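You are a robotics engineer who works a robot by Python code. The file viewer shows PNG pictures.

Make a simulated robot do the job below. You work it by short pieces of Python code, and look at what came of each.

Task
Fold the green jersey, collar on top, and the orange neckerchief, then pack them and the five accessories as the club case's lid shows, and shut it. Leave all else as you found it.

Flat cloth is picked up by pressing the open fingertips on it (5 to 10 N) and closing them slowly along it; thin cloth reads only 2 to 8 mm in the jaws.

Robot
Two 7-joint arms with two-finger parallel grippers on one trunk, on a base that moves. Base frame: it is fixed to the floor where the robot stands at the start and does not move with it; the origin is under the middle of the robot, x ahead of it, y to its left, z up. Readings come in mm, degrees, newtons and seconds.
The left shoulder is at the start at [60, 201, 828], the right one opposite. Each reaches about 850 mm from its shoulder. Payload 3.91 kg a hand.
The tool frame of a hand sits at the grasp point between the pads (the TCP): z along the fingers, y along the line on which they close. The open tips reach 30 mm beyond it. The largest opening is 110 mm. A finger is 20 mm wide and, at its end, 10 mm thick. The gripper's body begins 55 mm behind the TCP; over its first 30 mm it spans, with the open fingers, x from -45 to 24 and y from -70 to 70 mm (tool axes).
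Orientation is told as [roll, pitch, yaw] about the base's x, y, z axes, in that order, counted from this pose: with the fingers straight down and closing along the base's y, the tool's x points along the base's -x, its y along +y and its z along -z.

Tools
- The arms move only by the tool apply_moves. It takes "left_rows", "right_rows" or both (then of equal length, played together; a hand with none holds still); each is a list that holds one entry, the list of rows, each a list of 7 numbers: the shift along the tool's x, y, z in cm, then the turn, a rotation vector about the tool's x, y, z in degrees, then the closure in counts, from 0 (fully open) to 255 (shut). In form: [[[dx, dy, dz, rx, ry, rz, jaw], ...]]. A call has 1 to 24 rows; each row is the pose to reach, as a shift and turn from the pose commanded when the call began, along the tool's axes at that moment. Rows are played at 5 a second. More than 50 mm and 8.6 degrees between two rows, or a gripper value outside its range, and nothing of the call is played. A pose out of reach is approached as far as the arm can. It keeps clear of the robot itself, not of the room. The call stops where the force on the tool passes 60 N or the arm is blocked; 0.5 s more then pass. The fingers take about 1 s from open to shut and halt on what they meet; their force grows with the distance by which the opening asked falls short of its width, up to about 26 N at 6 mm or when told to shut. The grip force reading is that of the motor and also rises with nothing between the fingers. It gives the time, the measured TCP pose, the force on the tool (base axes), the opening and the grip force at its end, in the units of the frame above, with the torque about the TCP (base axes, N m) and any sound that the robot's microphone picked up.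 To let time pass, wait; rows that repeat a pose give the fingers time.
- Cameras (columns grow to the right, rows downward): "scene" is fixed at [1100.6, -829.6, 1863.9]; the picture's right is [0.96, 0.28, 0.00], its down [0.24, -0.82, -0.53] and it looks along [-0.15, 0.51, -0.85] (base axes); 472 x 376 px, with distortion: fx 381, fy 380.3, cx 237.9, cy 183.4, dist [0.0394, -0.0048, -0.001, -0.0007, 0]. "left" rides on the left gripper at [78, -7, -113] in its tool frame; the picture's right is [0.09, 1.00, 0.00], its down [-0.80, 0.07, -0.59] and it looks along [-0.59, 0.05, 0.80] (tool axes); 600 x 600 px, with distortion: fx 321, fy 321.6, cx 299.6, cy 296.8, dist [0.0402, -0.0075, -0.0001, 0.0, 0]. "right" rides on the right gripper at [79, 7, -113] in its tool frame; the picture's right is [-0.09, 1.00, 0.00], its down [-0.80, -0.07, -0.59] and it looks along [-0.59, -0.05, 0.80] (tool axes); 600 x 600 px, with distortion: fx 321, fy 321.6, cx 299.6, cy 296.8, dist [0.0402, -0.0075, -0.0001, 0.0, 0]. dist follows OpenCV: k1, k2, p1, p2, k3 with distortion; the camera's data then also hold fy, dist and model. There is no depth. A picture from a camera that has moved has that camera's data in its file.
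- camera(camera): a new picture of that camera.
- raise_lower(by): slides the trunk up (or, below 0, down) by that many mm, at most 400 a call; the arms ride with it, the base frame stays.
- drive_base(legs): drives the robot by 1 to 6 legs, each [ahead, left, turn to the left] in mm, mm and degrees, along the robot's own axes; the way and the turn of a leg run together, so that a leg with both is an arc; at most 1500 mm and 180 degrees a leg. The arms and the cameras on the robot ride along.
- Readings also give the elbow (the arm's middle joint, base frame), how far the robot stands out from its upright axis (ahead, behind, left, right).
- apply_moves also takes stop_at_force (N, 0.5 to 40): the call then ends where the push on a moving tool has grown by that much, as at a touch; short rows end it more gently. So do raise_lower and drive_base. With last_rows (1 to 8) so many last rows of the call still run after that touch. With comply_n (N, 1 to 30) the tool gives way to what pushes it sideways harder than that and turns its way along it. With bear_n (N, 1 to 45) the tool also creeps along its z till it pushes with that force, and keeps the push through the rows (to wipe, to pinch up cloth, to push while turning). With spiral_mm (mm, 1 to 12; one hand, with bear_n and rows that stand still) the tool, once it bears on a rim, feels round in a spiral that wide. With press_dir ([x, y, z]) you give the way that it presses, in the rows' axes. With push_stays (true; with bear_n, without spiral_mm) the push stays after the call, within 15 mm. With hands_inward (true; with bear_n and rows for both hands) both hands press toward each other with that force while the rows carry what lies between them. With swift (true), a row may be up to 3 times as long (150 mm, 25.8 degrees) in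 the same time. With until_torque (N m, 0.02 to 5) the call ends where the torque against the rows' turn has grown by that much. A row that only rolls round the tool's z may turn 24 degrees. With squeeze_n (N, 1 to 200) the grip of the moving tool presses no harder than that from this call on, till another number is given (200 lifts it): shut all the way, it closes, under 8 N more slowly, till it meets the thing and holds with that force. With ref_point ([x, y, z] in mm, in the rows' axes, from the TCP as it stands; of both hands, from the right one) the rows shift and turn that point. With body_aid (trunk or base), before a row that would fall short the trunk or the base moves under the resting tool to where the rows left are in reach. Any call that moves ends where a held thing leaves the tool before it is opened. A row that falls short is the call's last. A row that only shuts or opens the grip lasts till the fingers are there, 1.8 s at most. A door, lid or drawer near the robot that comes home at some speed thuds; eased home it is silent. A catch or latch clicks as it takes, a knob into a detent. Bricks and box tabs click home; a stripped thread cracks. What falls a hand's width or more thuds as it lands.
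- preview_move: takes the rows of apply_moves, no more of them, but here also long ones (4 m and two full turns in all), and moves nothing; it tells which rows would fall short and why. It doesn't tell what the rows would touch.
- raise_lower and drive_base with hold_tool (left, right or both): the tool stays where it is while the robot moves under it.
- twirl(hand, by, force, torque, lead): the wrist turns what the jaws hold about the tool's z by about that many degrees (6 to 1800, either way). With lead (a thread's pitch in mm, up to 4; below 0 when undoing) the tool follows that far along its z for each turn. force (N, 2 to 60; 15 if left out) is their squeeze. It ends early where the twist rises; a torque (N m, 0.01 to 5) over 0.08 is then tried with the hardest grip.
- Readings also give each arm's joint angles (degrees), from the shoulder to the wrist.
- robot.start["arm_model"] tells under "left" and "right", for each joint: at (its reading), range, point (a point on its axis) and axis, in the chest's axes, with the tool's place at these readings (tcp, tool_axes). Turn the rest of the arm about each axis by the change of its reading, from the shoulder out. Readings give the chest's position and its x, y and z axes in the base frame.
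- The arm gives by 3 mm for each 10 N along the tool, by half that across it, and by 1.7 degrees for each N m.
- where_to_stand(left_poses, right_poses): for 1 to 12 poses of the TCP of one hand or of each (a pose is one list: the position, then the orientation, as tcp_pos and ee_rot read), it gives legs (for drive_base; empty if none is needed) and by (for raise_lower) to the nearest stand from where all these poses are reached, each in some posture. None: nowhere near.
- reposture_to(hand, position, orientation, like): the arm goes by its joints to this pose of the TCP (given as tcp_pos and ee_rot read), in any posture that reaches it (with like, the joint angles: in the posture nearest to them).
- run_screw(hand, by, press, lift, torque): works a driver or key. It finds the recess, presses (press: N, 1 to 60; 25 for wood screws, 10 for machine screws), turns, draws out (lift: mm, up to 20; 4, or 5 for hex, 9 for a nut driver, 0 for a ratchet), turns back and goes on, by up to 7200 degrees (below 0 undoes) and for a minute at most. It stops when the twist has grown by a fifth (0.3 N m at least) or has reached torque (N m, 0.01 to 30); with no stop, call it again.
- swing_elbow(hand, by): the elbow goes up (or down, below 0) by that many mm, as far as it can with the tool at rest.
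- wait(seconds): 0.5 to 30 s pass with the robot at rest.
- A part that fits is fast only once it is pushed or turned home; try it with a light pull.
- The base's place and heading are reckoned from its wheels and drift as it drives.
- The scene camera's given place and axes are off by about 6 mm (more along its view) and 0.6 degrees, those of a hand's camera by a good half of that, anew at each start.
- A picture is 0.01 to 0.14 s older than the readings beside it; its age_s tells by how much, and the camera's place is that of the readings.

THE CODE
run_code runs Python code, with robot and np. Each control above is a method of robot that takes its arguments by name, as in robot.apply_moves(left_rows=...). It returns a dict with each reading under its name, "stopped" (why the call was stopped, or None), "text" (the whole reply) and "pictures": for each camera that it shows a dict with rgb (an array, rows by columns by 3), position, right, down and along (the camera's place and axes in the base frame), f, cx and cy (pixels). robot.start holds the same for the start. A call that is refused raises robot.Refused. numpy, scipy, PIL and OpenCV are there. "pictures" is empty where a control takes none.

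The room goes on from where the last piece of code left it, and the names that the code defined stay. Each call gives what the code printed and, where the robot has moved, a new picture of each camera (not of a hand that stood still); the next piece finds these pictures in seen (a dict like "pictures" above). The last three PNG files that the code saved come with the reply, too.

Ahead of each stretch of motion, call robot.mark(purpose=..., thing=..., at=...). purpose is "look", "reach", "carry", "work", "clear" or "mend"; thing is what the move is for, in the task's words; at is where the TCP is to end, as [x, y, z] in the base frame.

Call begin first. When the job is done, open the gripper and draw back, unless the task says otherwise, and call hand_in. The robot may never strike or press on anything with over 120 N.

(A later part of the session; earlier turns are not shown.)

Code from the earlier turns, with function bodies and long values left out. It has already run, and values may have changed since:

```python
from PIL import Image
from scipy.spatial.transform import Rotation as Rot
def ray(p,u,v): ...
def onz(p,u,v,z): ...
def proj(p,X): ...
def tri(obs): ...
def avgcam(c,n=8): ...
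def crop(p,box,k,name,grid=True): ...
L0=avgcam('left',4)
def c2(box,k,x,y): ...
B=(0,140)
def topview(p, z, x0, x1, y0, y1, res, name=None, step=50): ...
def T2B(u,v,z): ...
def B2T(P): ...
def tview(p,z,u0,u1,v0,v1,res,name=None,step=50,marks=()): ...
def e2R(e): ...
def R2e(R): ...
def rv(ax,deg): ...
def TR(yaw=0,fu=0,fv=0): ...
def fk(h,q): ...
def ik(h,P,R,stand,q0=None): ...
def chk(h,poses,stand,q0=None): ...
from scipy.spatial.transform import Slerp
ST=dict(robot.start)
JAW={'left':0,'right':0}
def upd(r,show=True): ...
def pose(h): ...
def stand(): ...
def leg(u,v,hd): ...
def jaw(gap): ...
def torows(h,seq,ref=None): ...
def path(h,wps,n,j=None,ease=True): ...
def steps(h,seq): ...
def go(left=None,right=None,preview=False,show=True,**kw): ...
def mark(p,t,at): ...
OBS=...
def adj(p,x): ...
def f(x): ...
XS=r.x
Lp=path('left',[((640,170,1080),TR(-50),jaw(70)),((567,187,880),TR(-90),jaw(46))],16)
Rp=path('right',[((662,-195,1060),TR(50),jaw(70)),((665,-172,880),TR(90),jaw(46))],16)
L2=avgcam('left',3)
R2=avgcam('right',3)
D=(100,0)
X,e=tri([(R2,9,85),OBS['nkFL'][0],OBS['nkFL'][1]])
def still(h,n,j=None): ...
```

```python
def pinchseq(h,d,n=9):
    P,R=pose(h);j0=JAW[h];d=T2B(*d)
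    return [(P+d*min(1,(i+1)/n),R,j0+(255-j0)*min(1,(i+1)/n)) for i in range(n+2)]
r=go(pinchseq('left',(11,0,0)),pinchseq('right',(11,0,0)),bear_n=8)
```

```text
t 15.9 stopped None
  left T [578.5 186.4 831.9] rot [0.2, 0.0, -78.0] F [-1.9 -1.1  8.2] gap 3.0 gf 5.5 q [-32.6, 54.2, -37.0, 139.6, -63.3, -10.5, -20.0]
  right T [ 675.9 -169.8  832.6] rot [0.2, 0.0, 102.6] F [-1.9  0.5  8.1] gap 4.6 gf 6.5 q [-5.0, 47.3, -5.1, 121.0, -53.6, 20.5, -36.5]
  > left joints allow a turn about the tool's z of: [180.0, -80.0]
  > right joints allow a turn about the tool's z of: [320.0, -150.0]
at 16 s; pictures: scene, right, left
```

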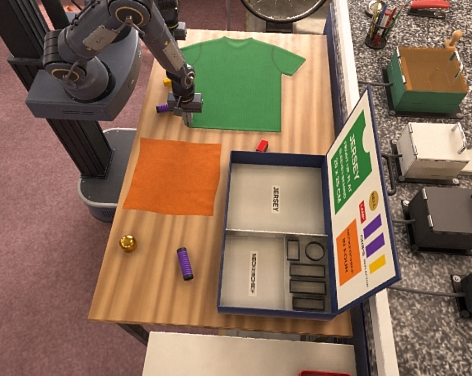

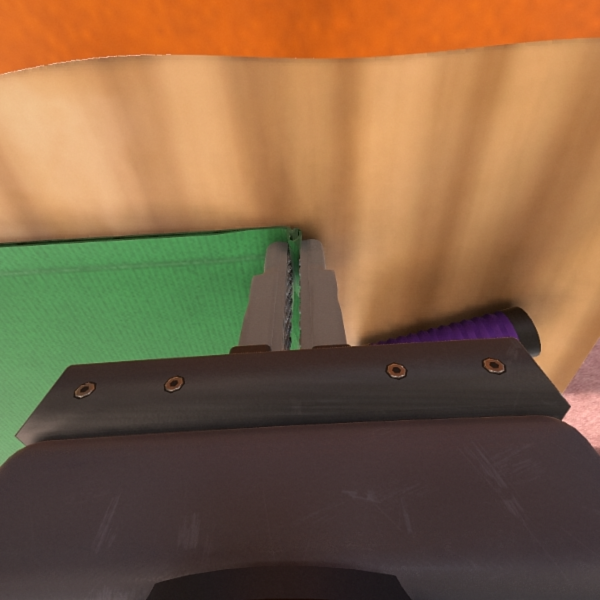

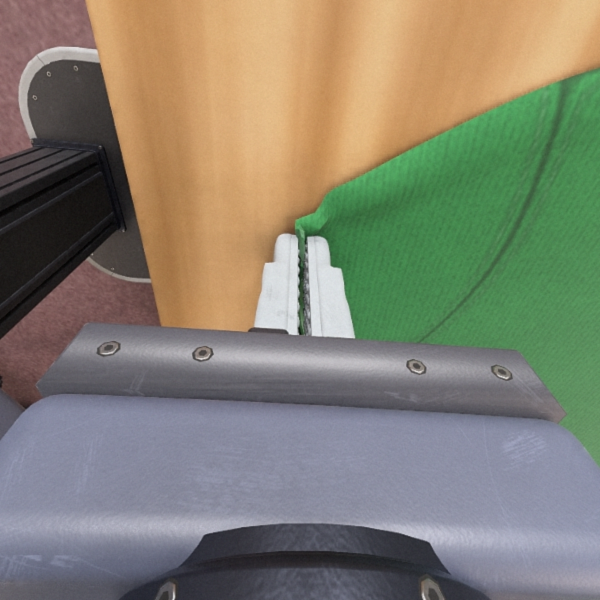

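```python
def scene(n=6): return adj(avgcam('scene',n),XS)
S=scene();tview(S,805,450,1200,-300,400,0.7,'top.png')
L3=avgcam('left',3);R3=avgcam('right',3)
a=Image.fromarray(L3['rgb']).crop((240,170,360,290)).resize((720,720),Image.BICUBIC);b=Image.fromarray(R3['rgb']).crop((240,190,360,310)).resize((720,720),Image.BICUBIC)
im=Image.new('RGB',(1440,720));im.paste(a,(0,0));im.paste(b,(720,0));im.save('a.png')
r=robot.camera(camera='left');print(r['text'])
```

```text
taken
at 16 s; pictures: top.png, a.png
```

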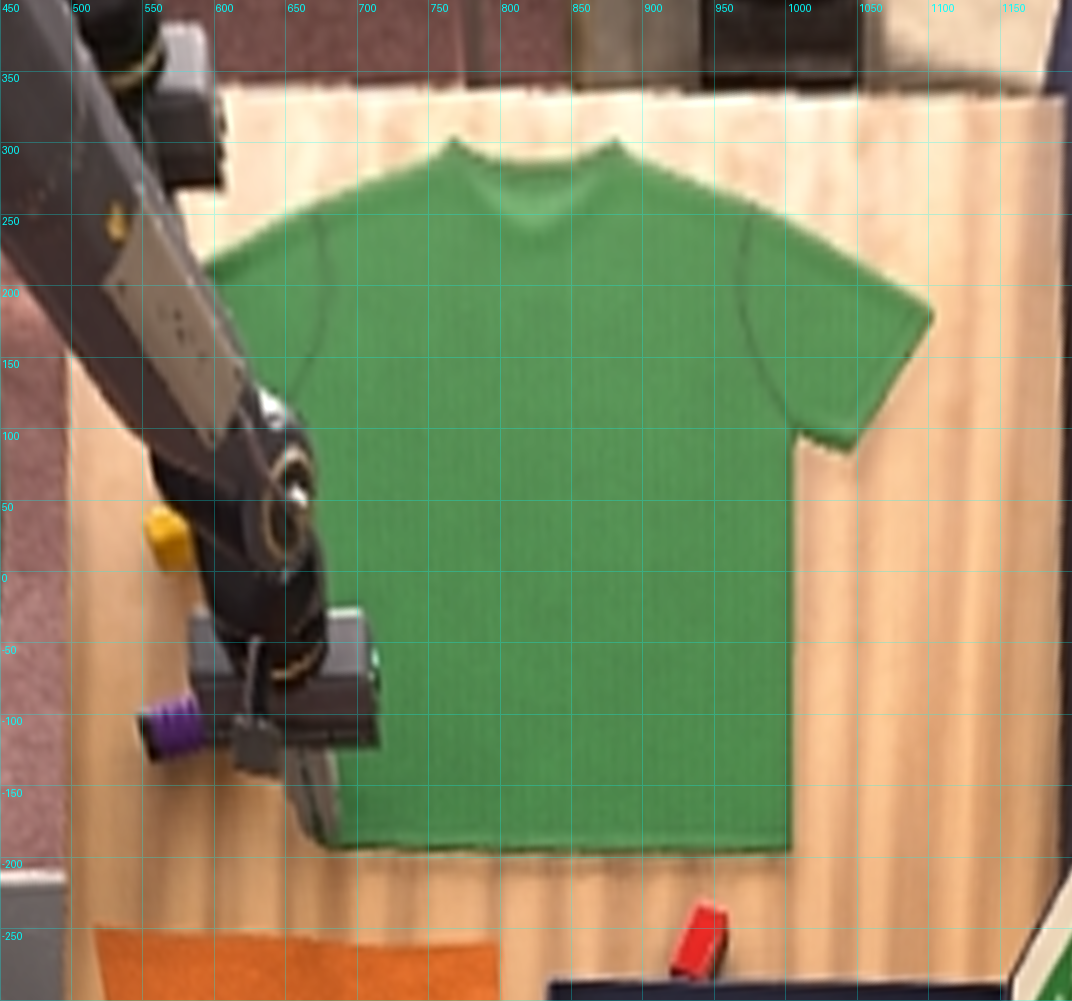

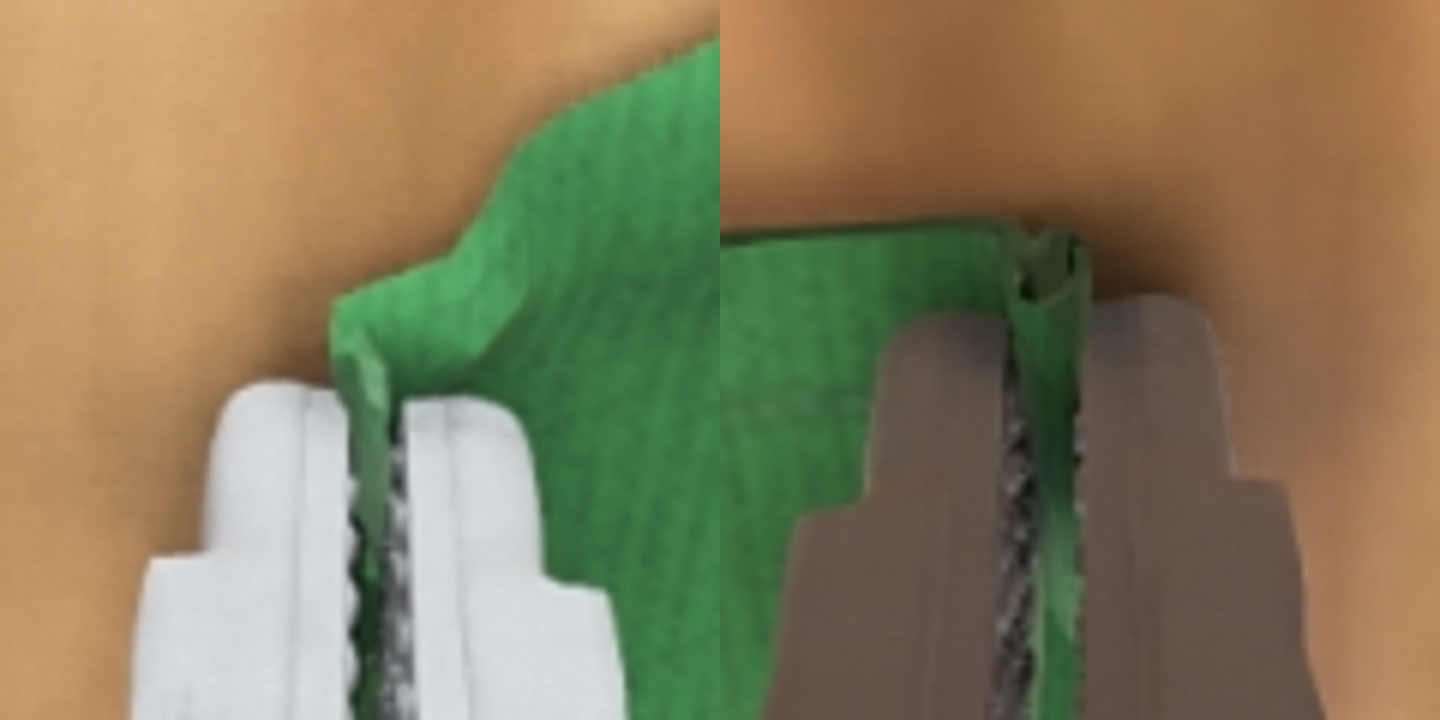

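```python
def tip(h):
    P,R=pose(h);return B2T(P+R[:,2]*30)
def arc(h,end,H,Rend,n,lag=0.15):
    "fingertips go on a half ellipse to end (T frame), H over the chord"
    t0=tip(h);_,R0_=pose(h);end=np.array(end,float);out=[]
    sl=Slerp([0,1],Rot.from_matrix([R0_,Rend]))
    for i in range(1,n+1):
        s=i/n;ph=np.pi*s
        t=t0+(end-t0)*(1-np.cos(ph))/2+np.array([0,0,H*np.sin(ph)])
        k=np.clip((s-lag)/(1-lag),0,1);R=sl(k).as_matrix()
        out.append((T2B(*t)-R[:,2]*30,R,JAW[h]))
    return out
Lp=arc('left',(862,187,820),105,TR(-90,-30),16);Rp=arc('right',(765,-171,817),36,TR(90,-35),16)
r=go(Lp,Rp,preview=True)
if 'every row is in reach' in r['text']:
    mark('work','green jersey',B2T(Lp[-1][0]))
    r=go(Lp,Rp)
    S=scene();tview(S,808,450,1200,-300,400,0.7,'top.png')
```

```text
steps [(np.float64(29.0), np.float64(2.2)), (np.float64(10.2), np.float64(2.6))]
every row is in reach
t 19.8 stopped None
  left T [879.6 189.  843.1] rot [-30.2, 0.2, -77.1] F [ 0.4 -0.8 -0.1] gap 3.0 gf 5.1 q [3.9, 82.1, 9.2, 33.4, -26.6, 96.7, -79.9]
  right T [ 783.  -170.7  839.3] rot [34.8, 0.1, 102.7] F [-0.1  0.4  0.4] gap 4.2 gf 6.3 q [6.8, 69.5, 11.1, 66.8, -26.6, 83.1, -70.4]
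  > left joints allow a turn about the tool's z of: [100.0, -260.0]
  > right joints allow a turn about the tool's z of: [290.0, -110.0]
at 20 s; pictures: scene, right, left, top.png
```

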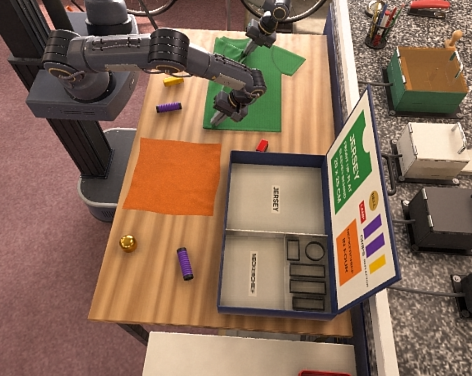

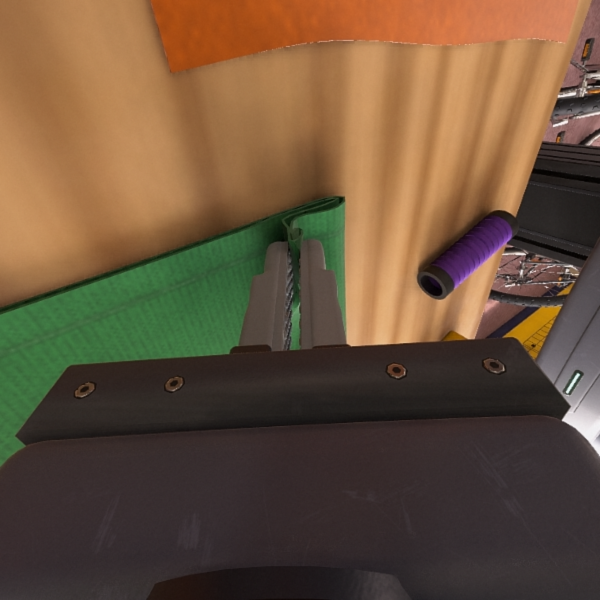

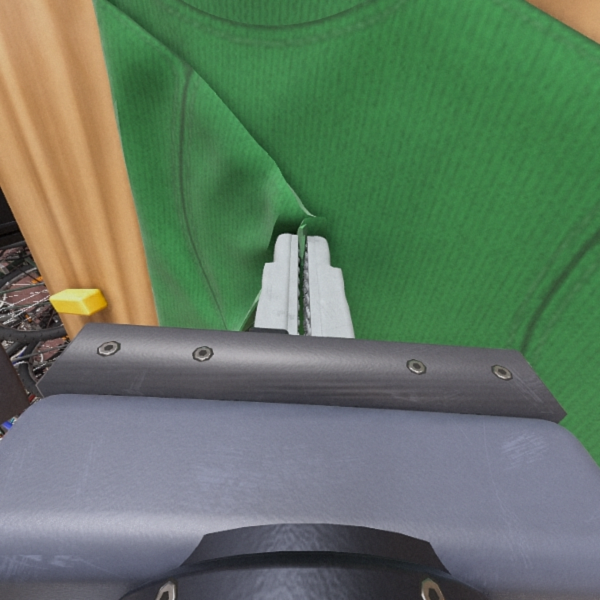

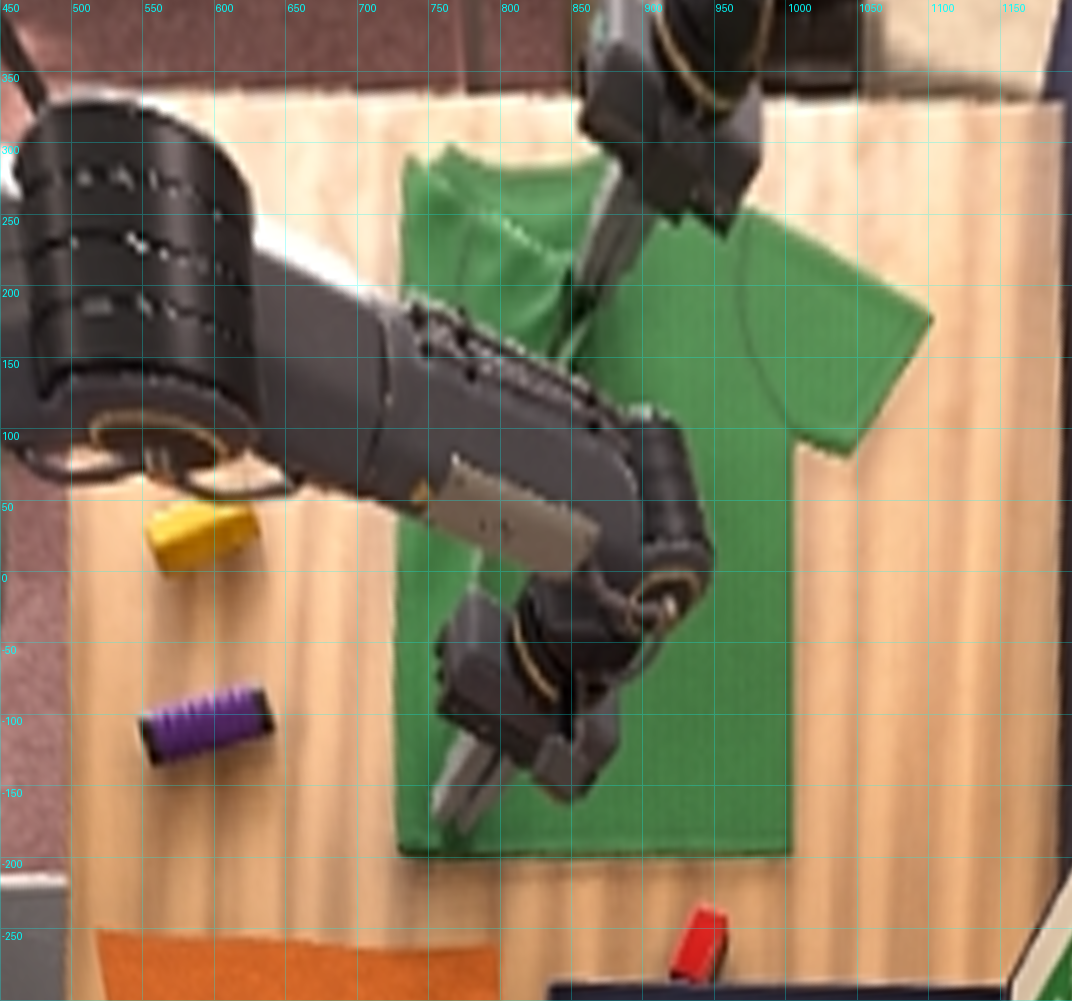

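```python
def tp(t,R): return tuple(np.array(t,float)-B2T(R[:,2])*30)
def tpath(h,wps,n,**k):
    "as path, but the places are those of the fingertips"
    out=[];R=pose(h)[1]
    for w in wps:
        R=w[1] if len(w)>1 and w[1] is not None else R
        out.append((tp(w[0],R),R)+tuple(w[2:]))
    return path(h,out,n,**k)
mark('clear','green jersey',(969,182,885))
Lp=tpath('left',[((866,188,822),None,jaw(24),2),((900,188,822),TR(-90,-22),jaw(28),5),((945,185,845),TR(-90,-8),jaw(40),8),((969,182,858),TR(-90),jaw(46),10)],11,ease=False)
Rp=tpath('right',[((769,-171,820),None,jaw(24),2),((803,-171,820),TR(90,-26),jaw(28),5),((848,-173,845),TR(90,-10),jaw(40),8),((871,-175,858),TR(90),jaw(46),10)],11,ease=False)
go(Lp,Rp)
mark('reach','green jersey',(1089,182,888))
upd(robot.drive_base(legs=[leg(424,0,0)]));print(stand())
S=scene();tview(S,808,450,1200,-300,400,0.7,'top.png')
L4=avgcam('left',3);R4=avgcam('right',3)
tview(L4,803,850,1200,0,350,0.4,'a.png');tview(R4,803,750,1100,-300,50,0.4,'b.png');
```

```text
t 22.9 stopped None
  left T [967.9 181.1 888.3] rot [0.1, 0.1, -77.5] F [-0.1 -0.1 -0.1] gap 46.0 gf 0.0 q [1.4, 70.8, 8.8, 44.5, -30.8, 68.3, -76.3]
  right T [ 870.9 -175.5  887.8] rot [0.0, -0.2, 102.7] F [-0.1  0.1  0. ] gap 46.7 gf 0.1 q [4.2, 55.5, 10.1, 78.2, -36.1, 53.2, -64.7]
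  > left joints allow a turn about the tool's z of: [100.0, -270.0]
  > right joints allow a turn about the tool's z of: [290.0, -120.0]
t 24.5 stopped None
  left T [1086.4  175.7  887.8] rot [0.0, 0.1, -77.6] F [ 0.1 -0.   0.1] gap 46.0 gf 0.1 q [1.4, 70.9, 8.8, 44.4, -30.8, 68.4, -76.3]
  right T [ 988.3 -180.5  887.1] rot [0.1, -0.2, 102.5] F [ 0.1  0.3 -0.2] gap 46.7 gf 0.1 q [4.2, 55.5, 10.1, 78.1, -36.1, 53.2, -64.8]
(np.float64(423.79446267803735), np.float64(-0.9712895724939119), np.float64(0.09999999999999964), 1107.6)
at 25 s; pictures: scene, right, left, top.png, a.png, b.png
```

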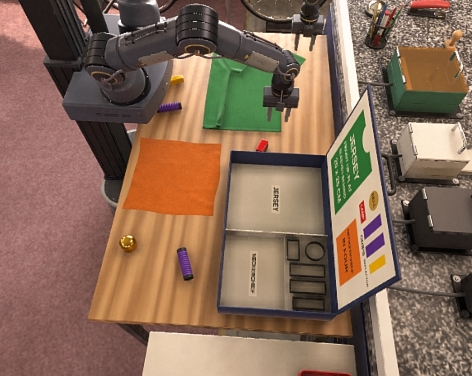

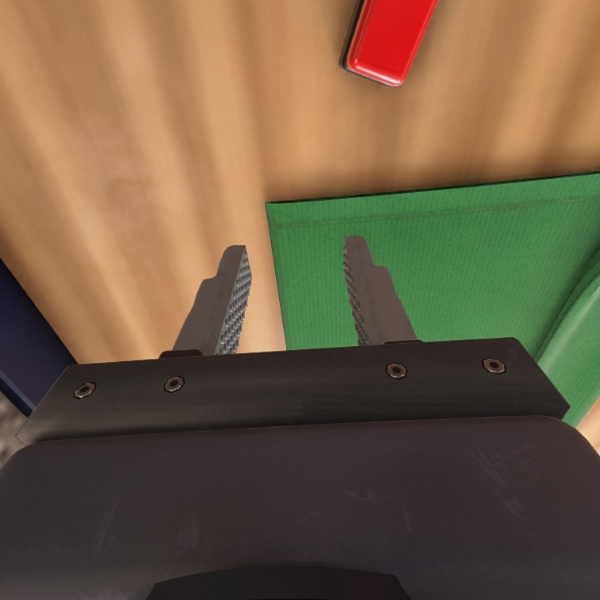

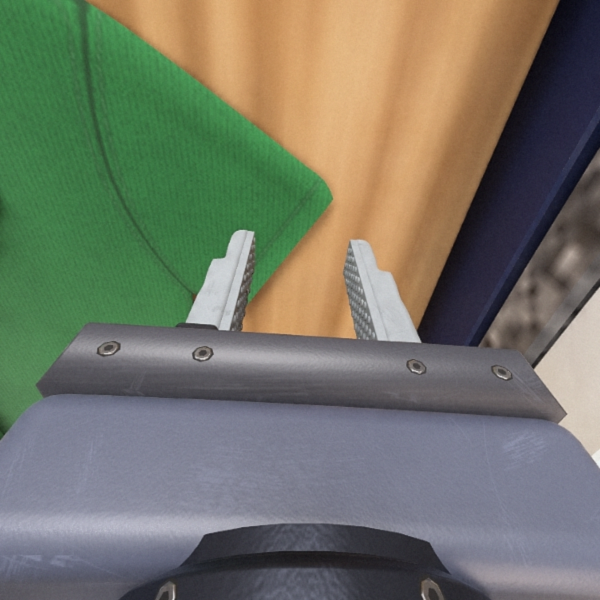

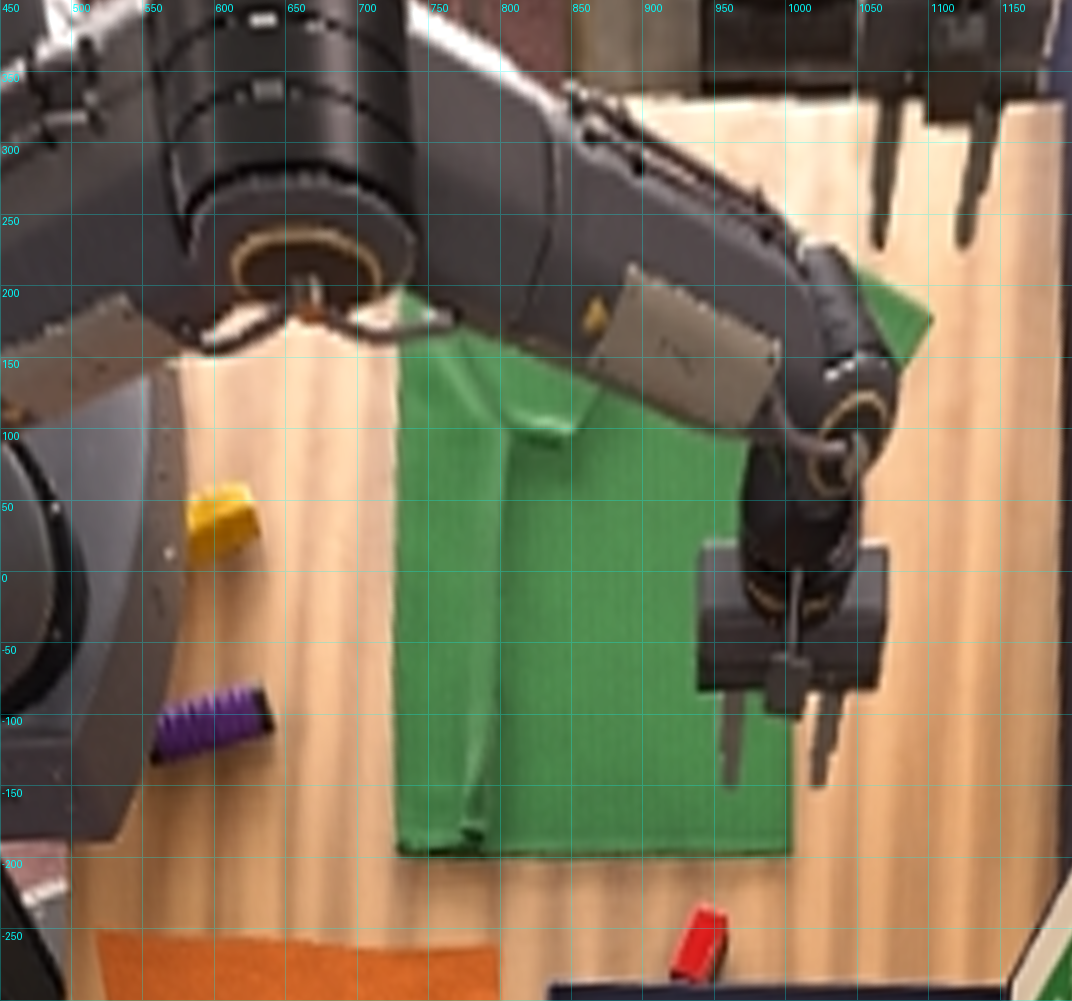

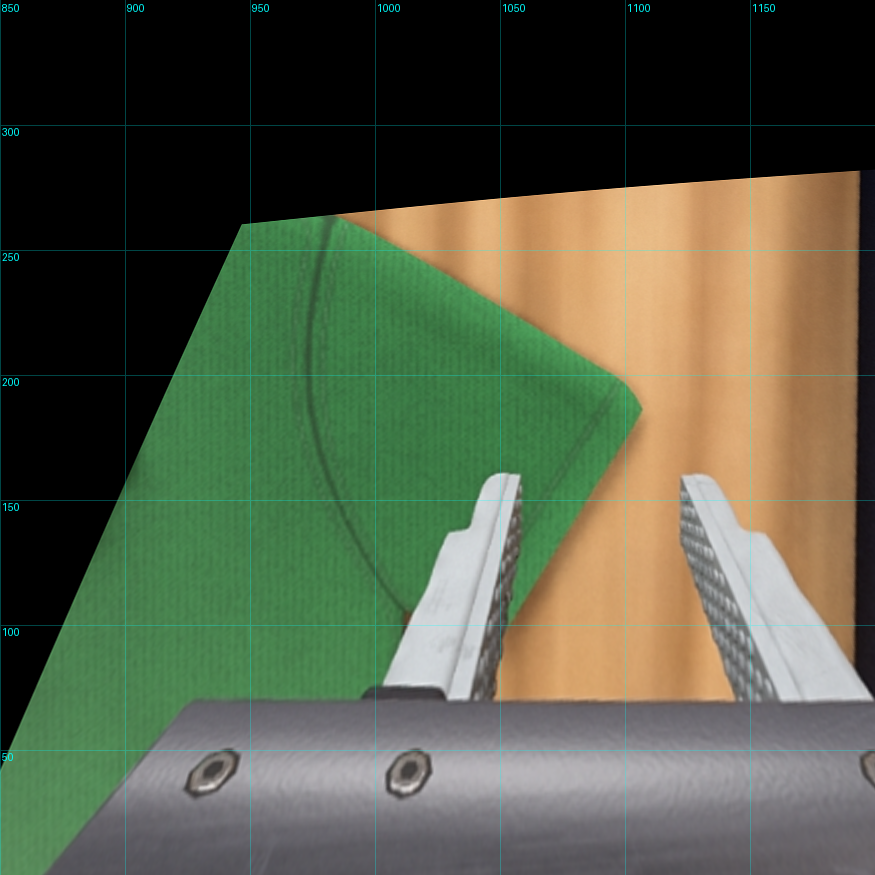

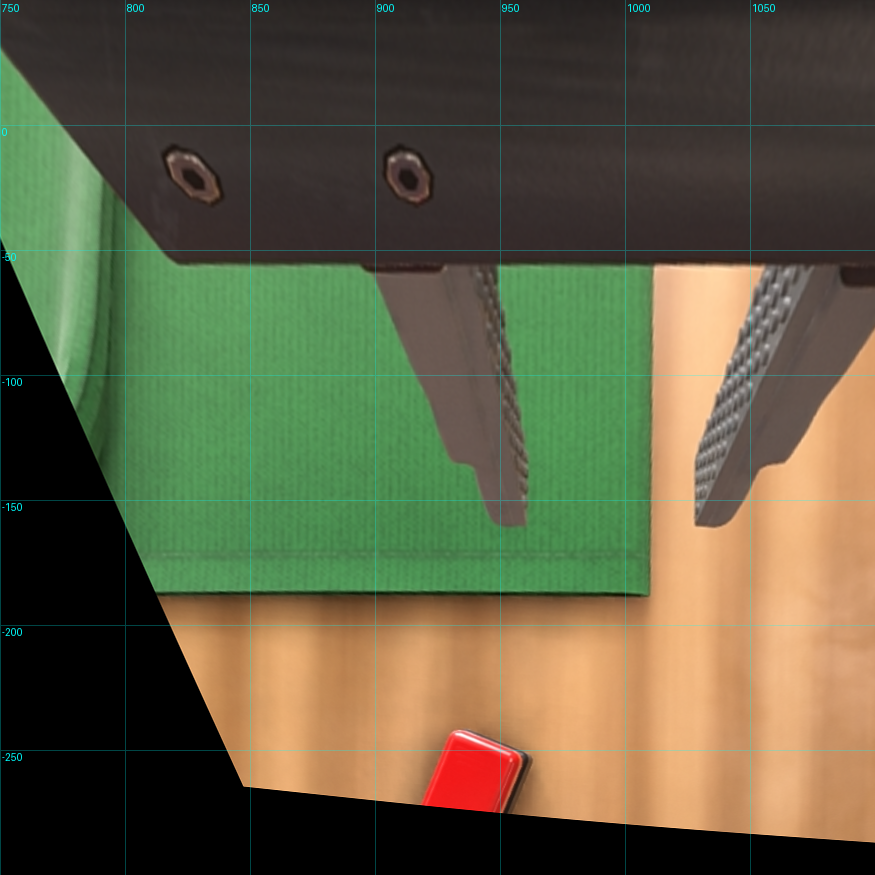

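```python
go(path('left',[((1094,184,838),TR(-90),jaw(39))],4),path('right',[((997,-175,838),TR(90),jaw(36))],4),show=False)
go(still('left',4),still('right',4),bear_n=8)
r=go(pinchseq('left',(-16,0,0),7),pinchseq('right',(-14,0,0),7),bear_n=8)
def both(name='a.png',box=(240,180,360,300)):
    a=Image.fromarray(avgcam('left',2)['rgb']).crop(box).resize((720,720),Image.BICUBIC);b=Image.fromarray(avgcam('right',2)['rgb']).crop(box).resize((720,720),Image.BICUBIC)
    im=Image.new('RGB',(1440,720));im.paste(a,(0,0));im.paste(b,(720,0));im.save(name)
both()
```

```text
t 26.8 stopped None
  left T [1094.1  183.7  831.3] rot [-0.1, 0.0, -77.6] F [-0.6 -0.7  8.9] gap 38.8 gf 0.3 q [3.4, 78.9, 8.2, 37.4, -31.0, 66.5, -78.7]
  right T [ 996.9 -175.2  833. ] rot [-0.2, -0.2, 102.5] F [-0.6  0.2  7.3] gap 35.7 gf 0.1 q [4.7, 63.2, 8.4, 74.2, -37.6, 48.9, -64.2]
  > left joints allow a turn about the tool's z of: [100.0, -270.0]
  > right joints allow a turn about the tool's z of: [290.0, -120.0]
t 28.9 stopped None
  left T [1079.4  184.2  831.4] rot [0.2, 0.1, -77.5] F [ 2.1 -0.3  7.4] gap 2.7 gf 26.0 q [3.8, 75.1, 7.7, 45.6, -31.4, 62.2, -76.3]
  right T [ 984.6 -175.   832.9] rot [-0.3, -0.1, 102.4] F [2.1 0.4 8.1] gap 4.6 gf 6.3 q [4.4, 61.6, 7.7, 78.0, -38.1, 46.8, -62.6]
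  > left joints allow a turn about the tool's z of: [100.0, -270.0]
  > right joints allow a turn about the tool's z of: [290.0, -120.0]
at 29 s; pictures: scene, right, left, a.png
```

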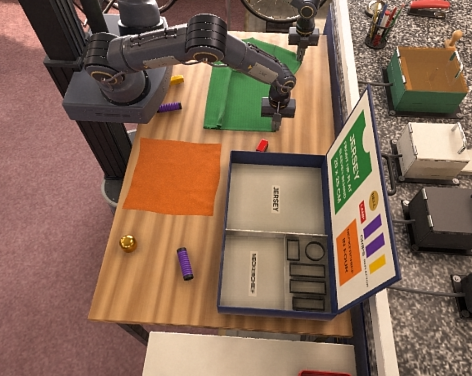

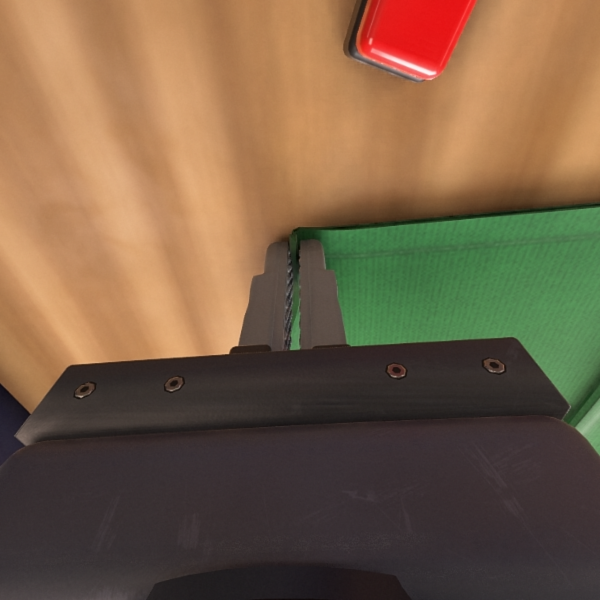

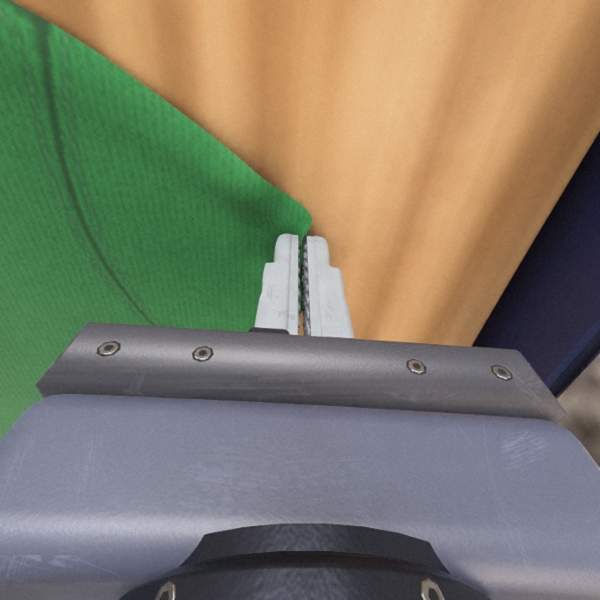

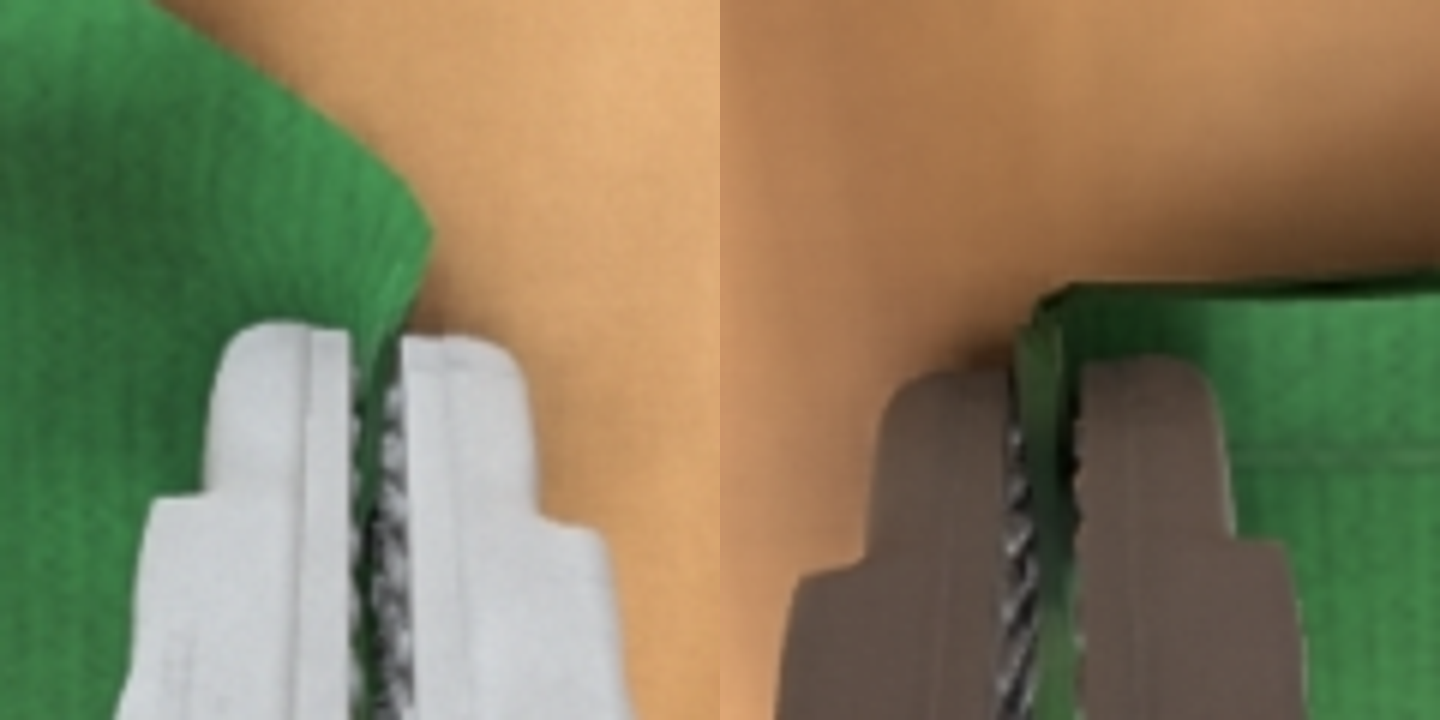

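```python
Lp=arc('left',(790,185,828),105,TR(-90,25),16);Rp=arc('right',(883,-175,817),40,TR(90,35),16)
r=go(Lp,Rp,preview=True)
if 'every row is in reach' in r['text']:
    mark('work','green jersey',B2T(Lp[-1][0]))
    r=go(Lp,Rp)
    S=scene();tview(S,808,450,1200,-300,400,0.7,'top.png')
```

```text
steps [(np.float64(29.5), np.float64(1.8)), (np.float64(11.4), np.float64(2.6))]
every row is in reach
t 33.8 stopped None
  left T [776.  184.  852.7] rot [24.7, 0.0, -77.3] F [-0.4  0.6  0.1] gap 2.7 gf 26.1 q [-36.9, 56.6, -41.7, 140.9, -16.9, -31.5, -61.2]
  right T [ 863.5 -175.2  838.8] rot [-34.9, 0.3, 103.0] F [-0.3 -0.3  0.2] gap 4.2 gf 5.2 q [-48.6, 78.5, -56.3, 128.5, -27.6, -42.6, -30.8]
  > left joints allow a turn about the tool's z of: [0.0, -360.0]
  > right joints allow a turn about the tool's z of: [360.0, 0.0]
at 34 s; pictures: scene, right, left, top.png
```

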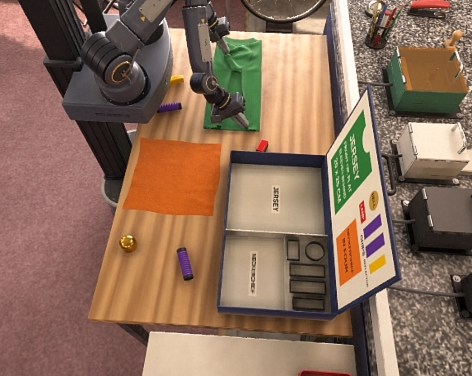

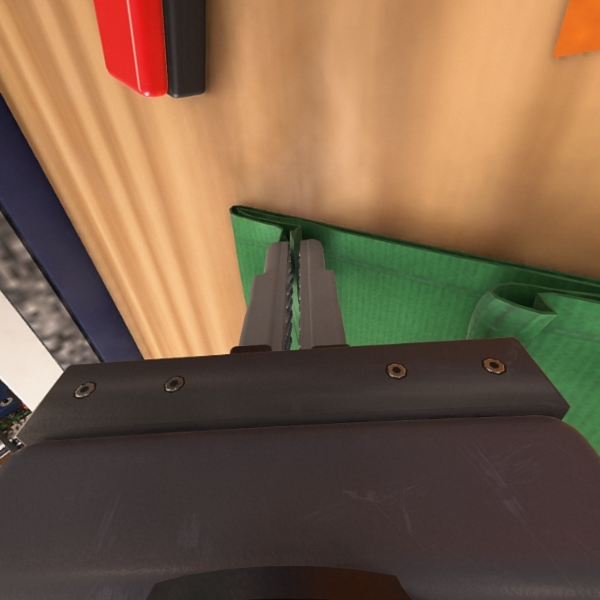

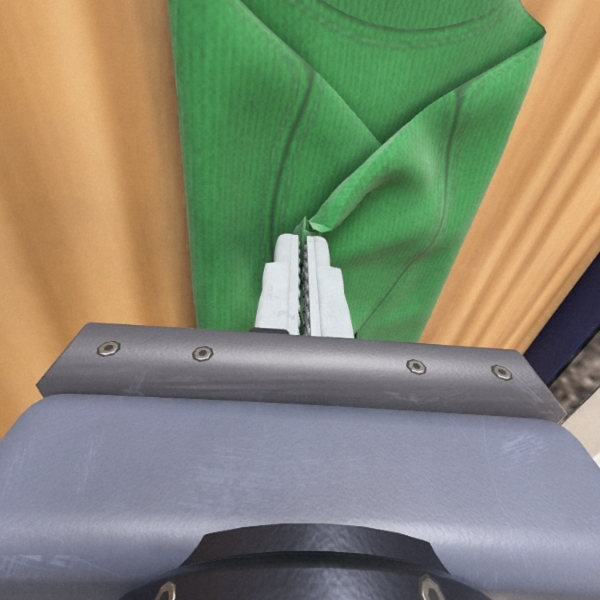

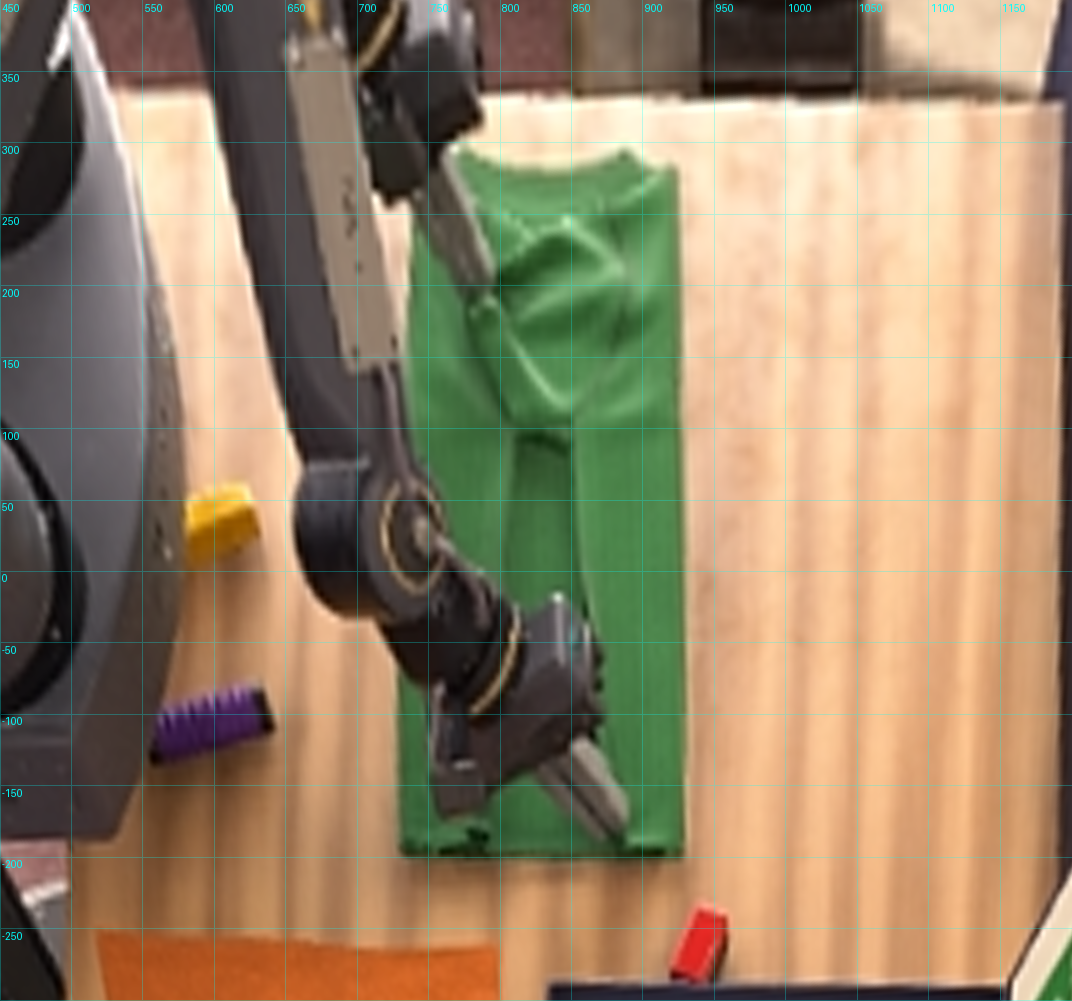

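```python
Lp=tpath('left',[((787,185,828),TR(-90,20),jaw(20),2),((765,185,824),TR(-90,10),jaw(20),4),((742,185,826),TR(-90,4),jaw(20),6),((742,190,850),TR(-90,0),jaw(25),8),((770,205,885),TR(-90,0),jaw(30),10)],10,ease=False)
Rp=tpath('right',[((880,-175,818),TR(90,25),jaw(20),2),((860,-175,815),TR(90,12),jaw(20),4),((835,-175,816),TR(90,4),jaw(20),6),((818,-175,842),TR(90,0),jaw(10),8),((775,-175,858),TR(90,0),255,10)],10,ease=False)
r=go(Lp,Rp,preview=True)
if 'every row is in reach' in r['text']:
    mark('clear','green jersey',B2T(Lp[-1][0]))
    r=go(Lp,Rp)
    S=scene();tview(S,808,450,1200,-300,400,0.7,'top.png')
```

```text
steps [(np.float64(28.1), np.float64(5.0)), (np.float64(26.8), np.float64(6.5))]
every row is in reach
t 36.5 stopped None
  left T [769.8 205.2 915.2] rot [0.3, -0.3, -77.4] F [-0.1  0.  -0.2] gap 29.6 gf 0.0 q [-15.1, 29.0, -18.0, 128.0, -26.1, 25.9, -67.0]
  right T [ 776.  -174.9  888.7] rot [0.2, 0.0, 102.4] F [ 0.2 -0.2  0. ] gap 0.0 gf 20.2 q [1.6, 36.0, 6.8, 126.0, -52.8, 30.7, -37.1]
  > left joints allow a turn about the tool's z of: [130.0, -330.0]
  > right joints allow a turn about the tool's z of: [320.0, -150.0]
at 37 s; pictures: scene, right, left, top.png
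```

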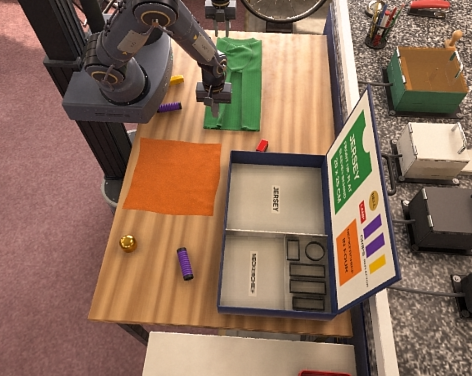

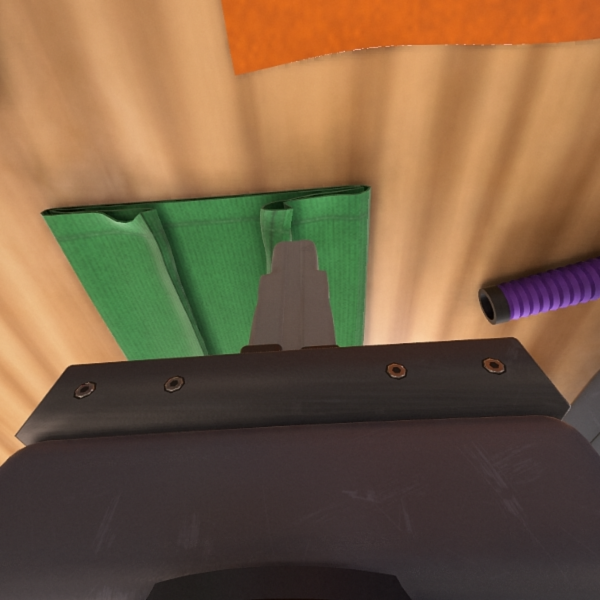

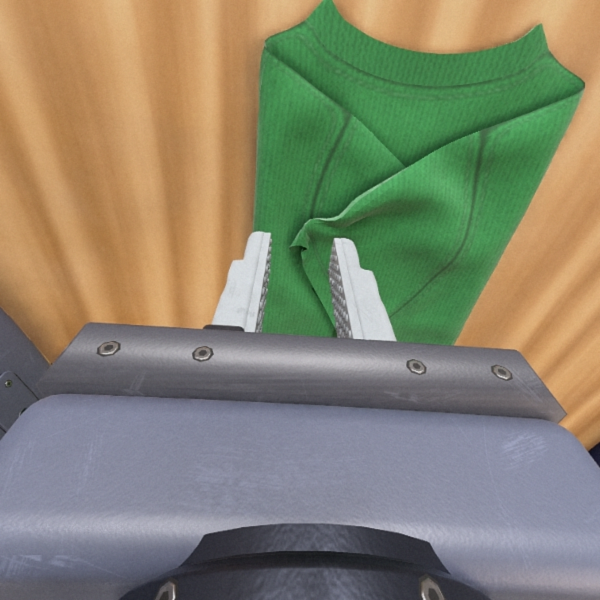

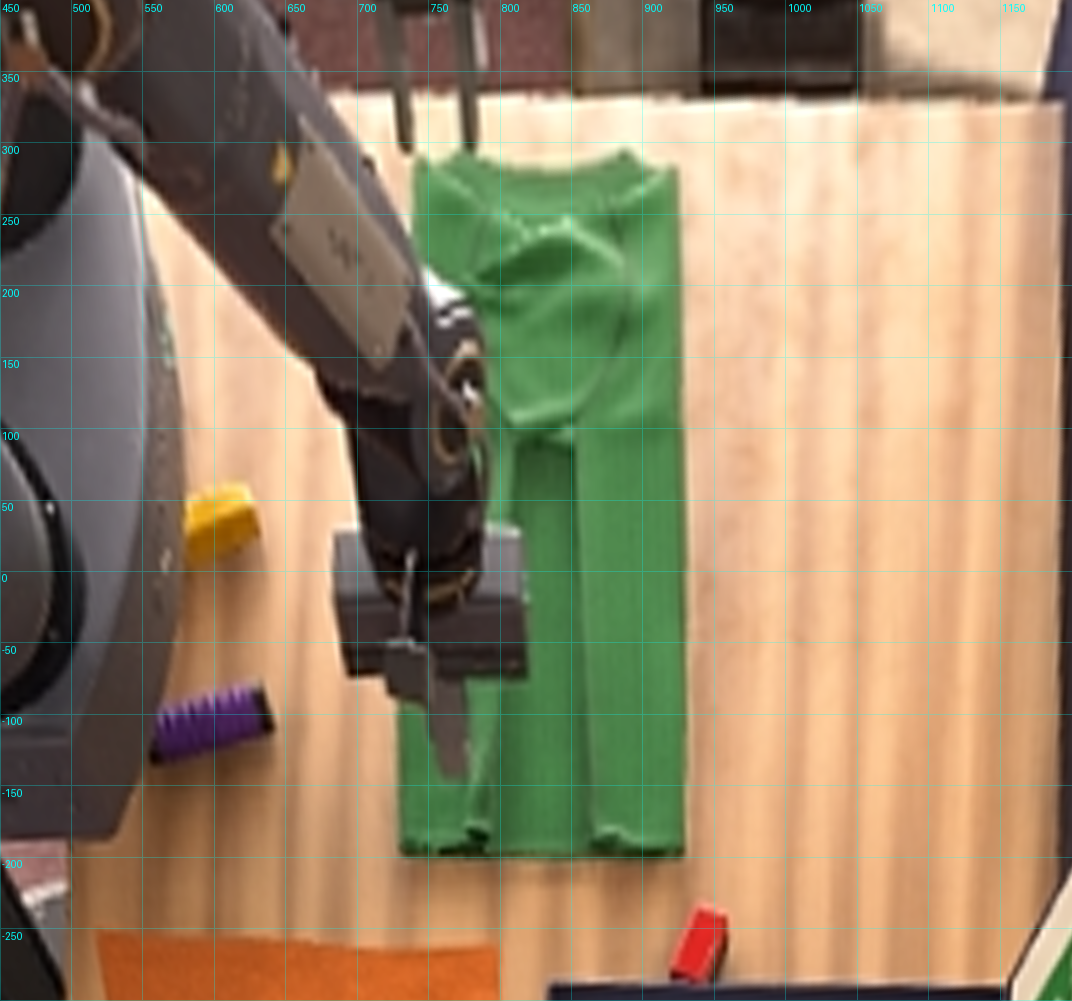

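```python
def segd(a,b,c,d):
    s=np.linspace(0,1,12)[:,None];P=a+(b-a)*s;Q=c+(d-c)*s
    return np.linalg.norm(P[:,None]-Q[None],axis=2).min()
def caps(h,t,R,st,q0):
    P=T2B(*tp(t,R));q,e,p=ik(h,P,R,st,q0)
    W=lambda x:B2T(P+R@np.array(x,float))
    return q,e,[('up',p[1],p[3],58),('fore',p[3],p[5],52),('wr',p[5],W((0,0,-120)),48),('body',W((-10,-45,-85)),W((-10,45,-85)),38),('cam',W((78,0,-113)),W((60,0,-130)),24)]
def two(seq,st):
    ql=qr=None
    for (tl,Rl),(tr,Rr) in seq:
        ql,el,cl=caps('left',tl,Rl,st,ql);qr,er,cr=caps('right',tr,Rr,st,qr)
        m=min((segd(a[1],a[2],b[1],b[2])-a[3]-b[3],a[0],b[0]) for a in cl for b in cr)
        print(' err %.0f %.0f'%(el,er),'clear %.0f'%m[0],m[1:],ql.round(0),qr.round(0))
for st in[(424,0,0,1108),(410,-80,0,1108),(400,-60,-10,1108),(410,-80,0,1150)]:
    print(st)
    for lr,ll in((20,0),(25,8)):
        two([(((900,275,810),TR(0,ll,0)),((760,275,810),TR(0,lr,0))),(((900,55,990),TR(0,ll,15)),((760,55,990),TR(0,lr,15))),(((900,-160,825),TR(0,ll,35)),((760,-160,825),TR(0,lr,35)))],st)
```

```text
(424, 0, 0, 1108)
 err 0 0 clear -3 ('up', 'fore') [ 10.  48.  -2.  98. -33.  34.  16.] [-68.  82.  -4.  74. -35.  40.  93.]
 err 0 0 clear 35 ('cam', 'body') [-29.  46.   0.  85. -32.  71.  46.] [-51.  27.  -4. 126. -45.  22.  86.]
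 err 5 0 clear 32 ('cam', 'body') [-46. 111.  -1.   5. -35. 106.  49.] [ 22.  44.  -9. 136. -74. -31.  42.]
 err 0 0 clear -11 ('up', 'fore') [ 10.  46.  -5. 105. -41.  22.  23.] [-70.  83.  -5.  75. -42.  39. 102.]
 err 0 0 clear 23 ('cam', 'body') [-31.  43.  -0.  92. -39.  63.  53.] [-55.  28.  -6. 129. -62.  21. 104.]
 err 0 0 clear 21 ('cam', 'body') [-48. 102.  -1.  24. -39.  95.  59.] [ 21.  47. -14. 138. -66. -39.  31.]
(410, -80, 0, 1108)
 err 0 0 clear -3 ('up', 'fore') [ 20.  48.  -1.  90. -29.  38.   2.] [-67.  94.  -1.  45. -31.  55.  85.]
 err 0 0 clear 35 ('cam', 'body') [-20.  40.  -0.  89. -35.  68.  39.] [-56.  38.  -3. 113. -40.  27.  87.]
 err 0 0 clear 32 ('cam', 'body') [-40.  92.  -1.  42. -38.  88.  56.] [  1.  51. -12. 137. -49. -36.  37.]
 err 0 0 clear -8 ('up', 'fore') [ 22.  45.  -2.  97. -33.  26.   5.] [-70.  94.  -2.  48. -36.  53.  91.]
 err 0 0 clear 23 ('cam', 'body') [-22.  37.  -1.  97. -42.  60.  46.] [-60.  38.  -5. 115. -53.  25. 101.]
 err 0 0 clear 21 ('cam', 'body') [-42.  88.  -1.  52. -43.  81.  64.] [ -3.  55. -16. 139. -44. -47.  31.]
(400, -60, -10, 1108)
 err 0 0 clear -25 ('up', 'fore') [ 29.  43.  -3.  96. -28.  34.   2.] [-73.  96.  -0.  43. -29.  55.  79.]
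 err 0 0 clear 35 ('cam', 'body') [-13.  35.  -0.  94. -36.  67.  42.] [-57.  41.  -1. 108. -34.  26.  74.]
 err 0 0 clear 32 ('cam', 'body') [-32.  87.  -1.  48. -38.  87.  60.] [ -2.  53.  -6. 129. -60. -27.  46.]
 err 0 0 clear -32 ('up', 'fore') [ 30.  40.  -3. 103. -33.  22.   5.] [-75.  96.  -1.  46. -34.  52.  86.]
 err 0 0 clear 23 ('cam', 'body') [-14.  31.  -0. 101. -43.  60.  50.] [-62.  41.  -4. 111. -46.  22.  87.]
 err 0 0 clear 21 ('cam', 'body') [-34.  84.  -1.  56. -44.  81.  68.] [ -6.  55. -11. 131. -51. -37.  38.]
(410, -80, 0, 1150)
 err 0 0 clear 4 ('up', 'fore') [ 22.  54.  -1.  88. -32.  35.   3.] [-67. 100.  -1.  42. -32.  53.  86.]
 err 0 0 clear 35 ('cam', 'body') [-19.  44.  -1.  91. -37.  62.  41.] [-58.  44.  -6. 115. -47.  19.  95.]
 err 0 0 clear 32 ('cam', 'body') [-39.  98.  -1.  38. -39.  87.  57.] [  0.  61. -15. 133. -47. -43.  34.]
 err 0 0 clear -2 ('up', 'fore') [ 23.  51.  -2.  95. -37.  22.   8.] [-69. 100.  -2.  44. -37.  51.  92.]
 err 0 0 clear 23 ('cam', 'body') [-21.  41.  -1.  99. -45.  54.  50.] [-63.  45.  -9. 117. -64.  18. 114.]
 err 0 0 clear 21 ('cam', 'body') [-41.  94.  -1.  48. -44.  79.  65.] [ -4.  66. -20. 135. -43. -55.  31.]
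at 37 s; pictures: none, as the robot has not moved
```

```python
def score(seq,st):
    ql=qr=None;cm=1e9;rm=0;rmin=1e9
    for (tl,Rl),(tr,Rr) in seq:
        ql,el,cl=caps('left',tl,Rl,st,ql);qr,er,cr=caps('right',tr,Rr,st,qr)
        cm=min(cm,min(segd(a[1],a[2],b[1],b[2])-a[3]-b[3] for a in cl for b in cr))
        for c,e in((cl,el),(cr,er)):
            d=np.linalg.norm(c[0][1]-c[1][2])+e;rm=max(rm,d);rmin=min(rmin,d)
    return round(cm),round(rm),round(rmin)
for st in[(424,0,0,1108),(424,-50,0,1108),(400,-60,0,1108),(410,-90,8,1108),(380,-80,0,1108)]:
    for lr,ll in((20,0),(12,-5),(8,-10)):
        print(st,lr,ll,score([(((902,272,810),TR(0,ll,0)),((758,272,810),TR(0,lr,0))),(((902,-150,825),TR(0,ll+5,35)),((758,-150,825),TR(0,lr+5,35)))],st))
```

```text
(424, 0, 0, 1108) 20 0 (-5, 636, 228)
(424, 0, 0, 1108) 12 -5 (11, 649, 247)
(424, 0, 0, 1108) 8 -10 (16, 659, 259)
(424, -50, 0, 1108) 20 0 (-11, 599, 215)
(424, -50, 0, 1108) 12 -5 (4, 612, 236)
(424, -50, 0, 1108) 8 -10 (8, 625, 247)
(400, -60, 0, 1108) 20 0 (0, 608, 235)
(400, -60, 0, 1108) 12 -5 (12, 622, 256)
(400, -60, 0, 1108) 8 -10 (15, 636, 268)
(410, -90, 8, 1108) 20 0 (9, 605, 202)
(410, -90, 8, 1108) 12 -5 (19, 619, 221)
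(410, -90, 8, 1108) 8 -10 (19, 634, 233)
(380, -80, 0, 1108) 20 0 (7, 609, 252)
(380, -80, 0, 1108) 12 -5 (19, 623, 274)
(380, -80, 0, 1108) 8 -10 (20, 637, 286)
at 37 s; pictures: none, as the robot has not moved
```

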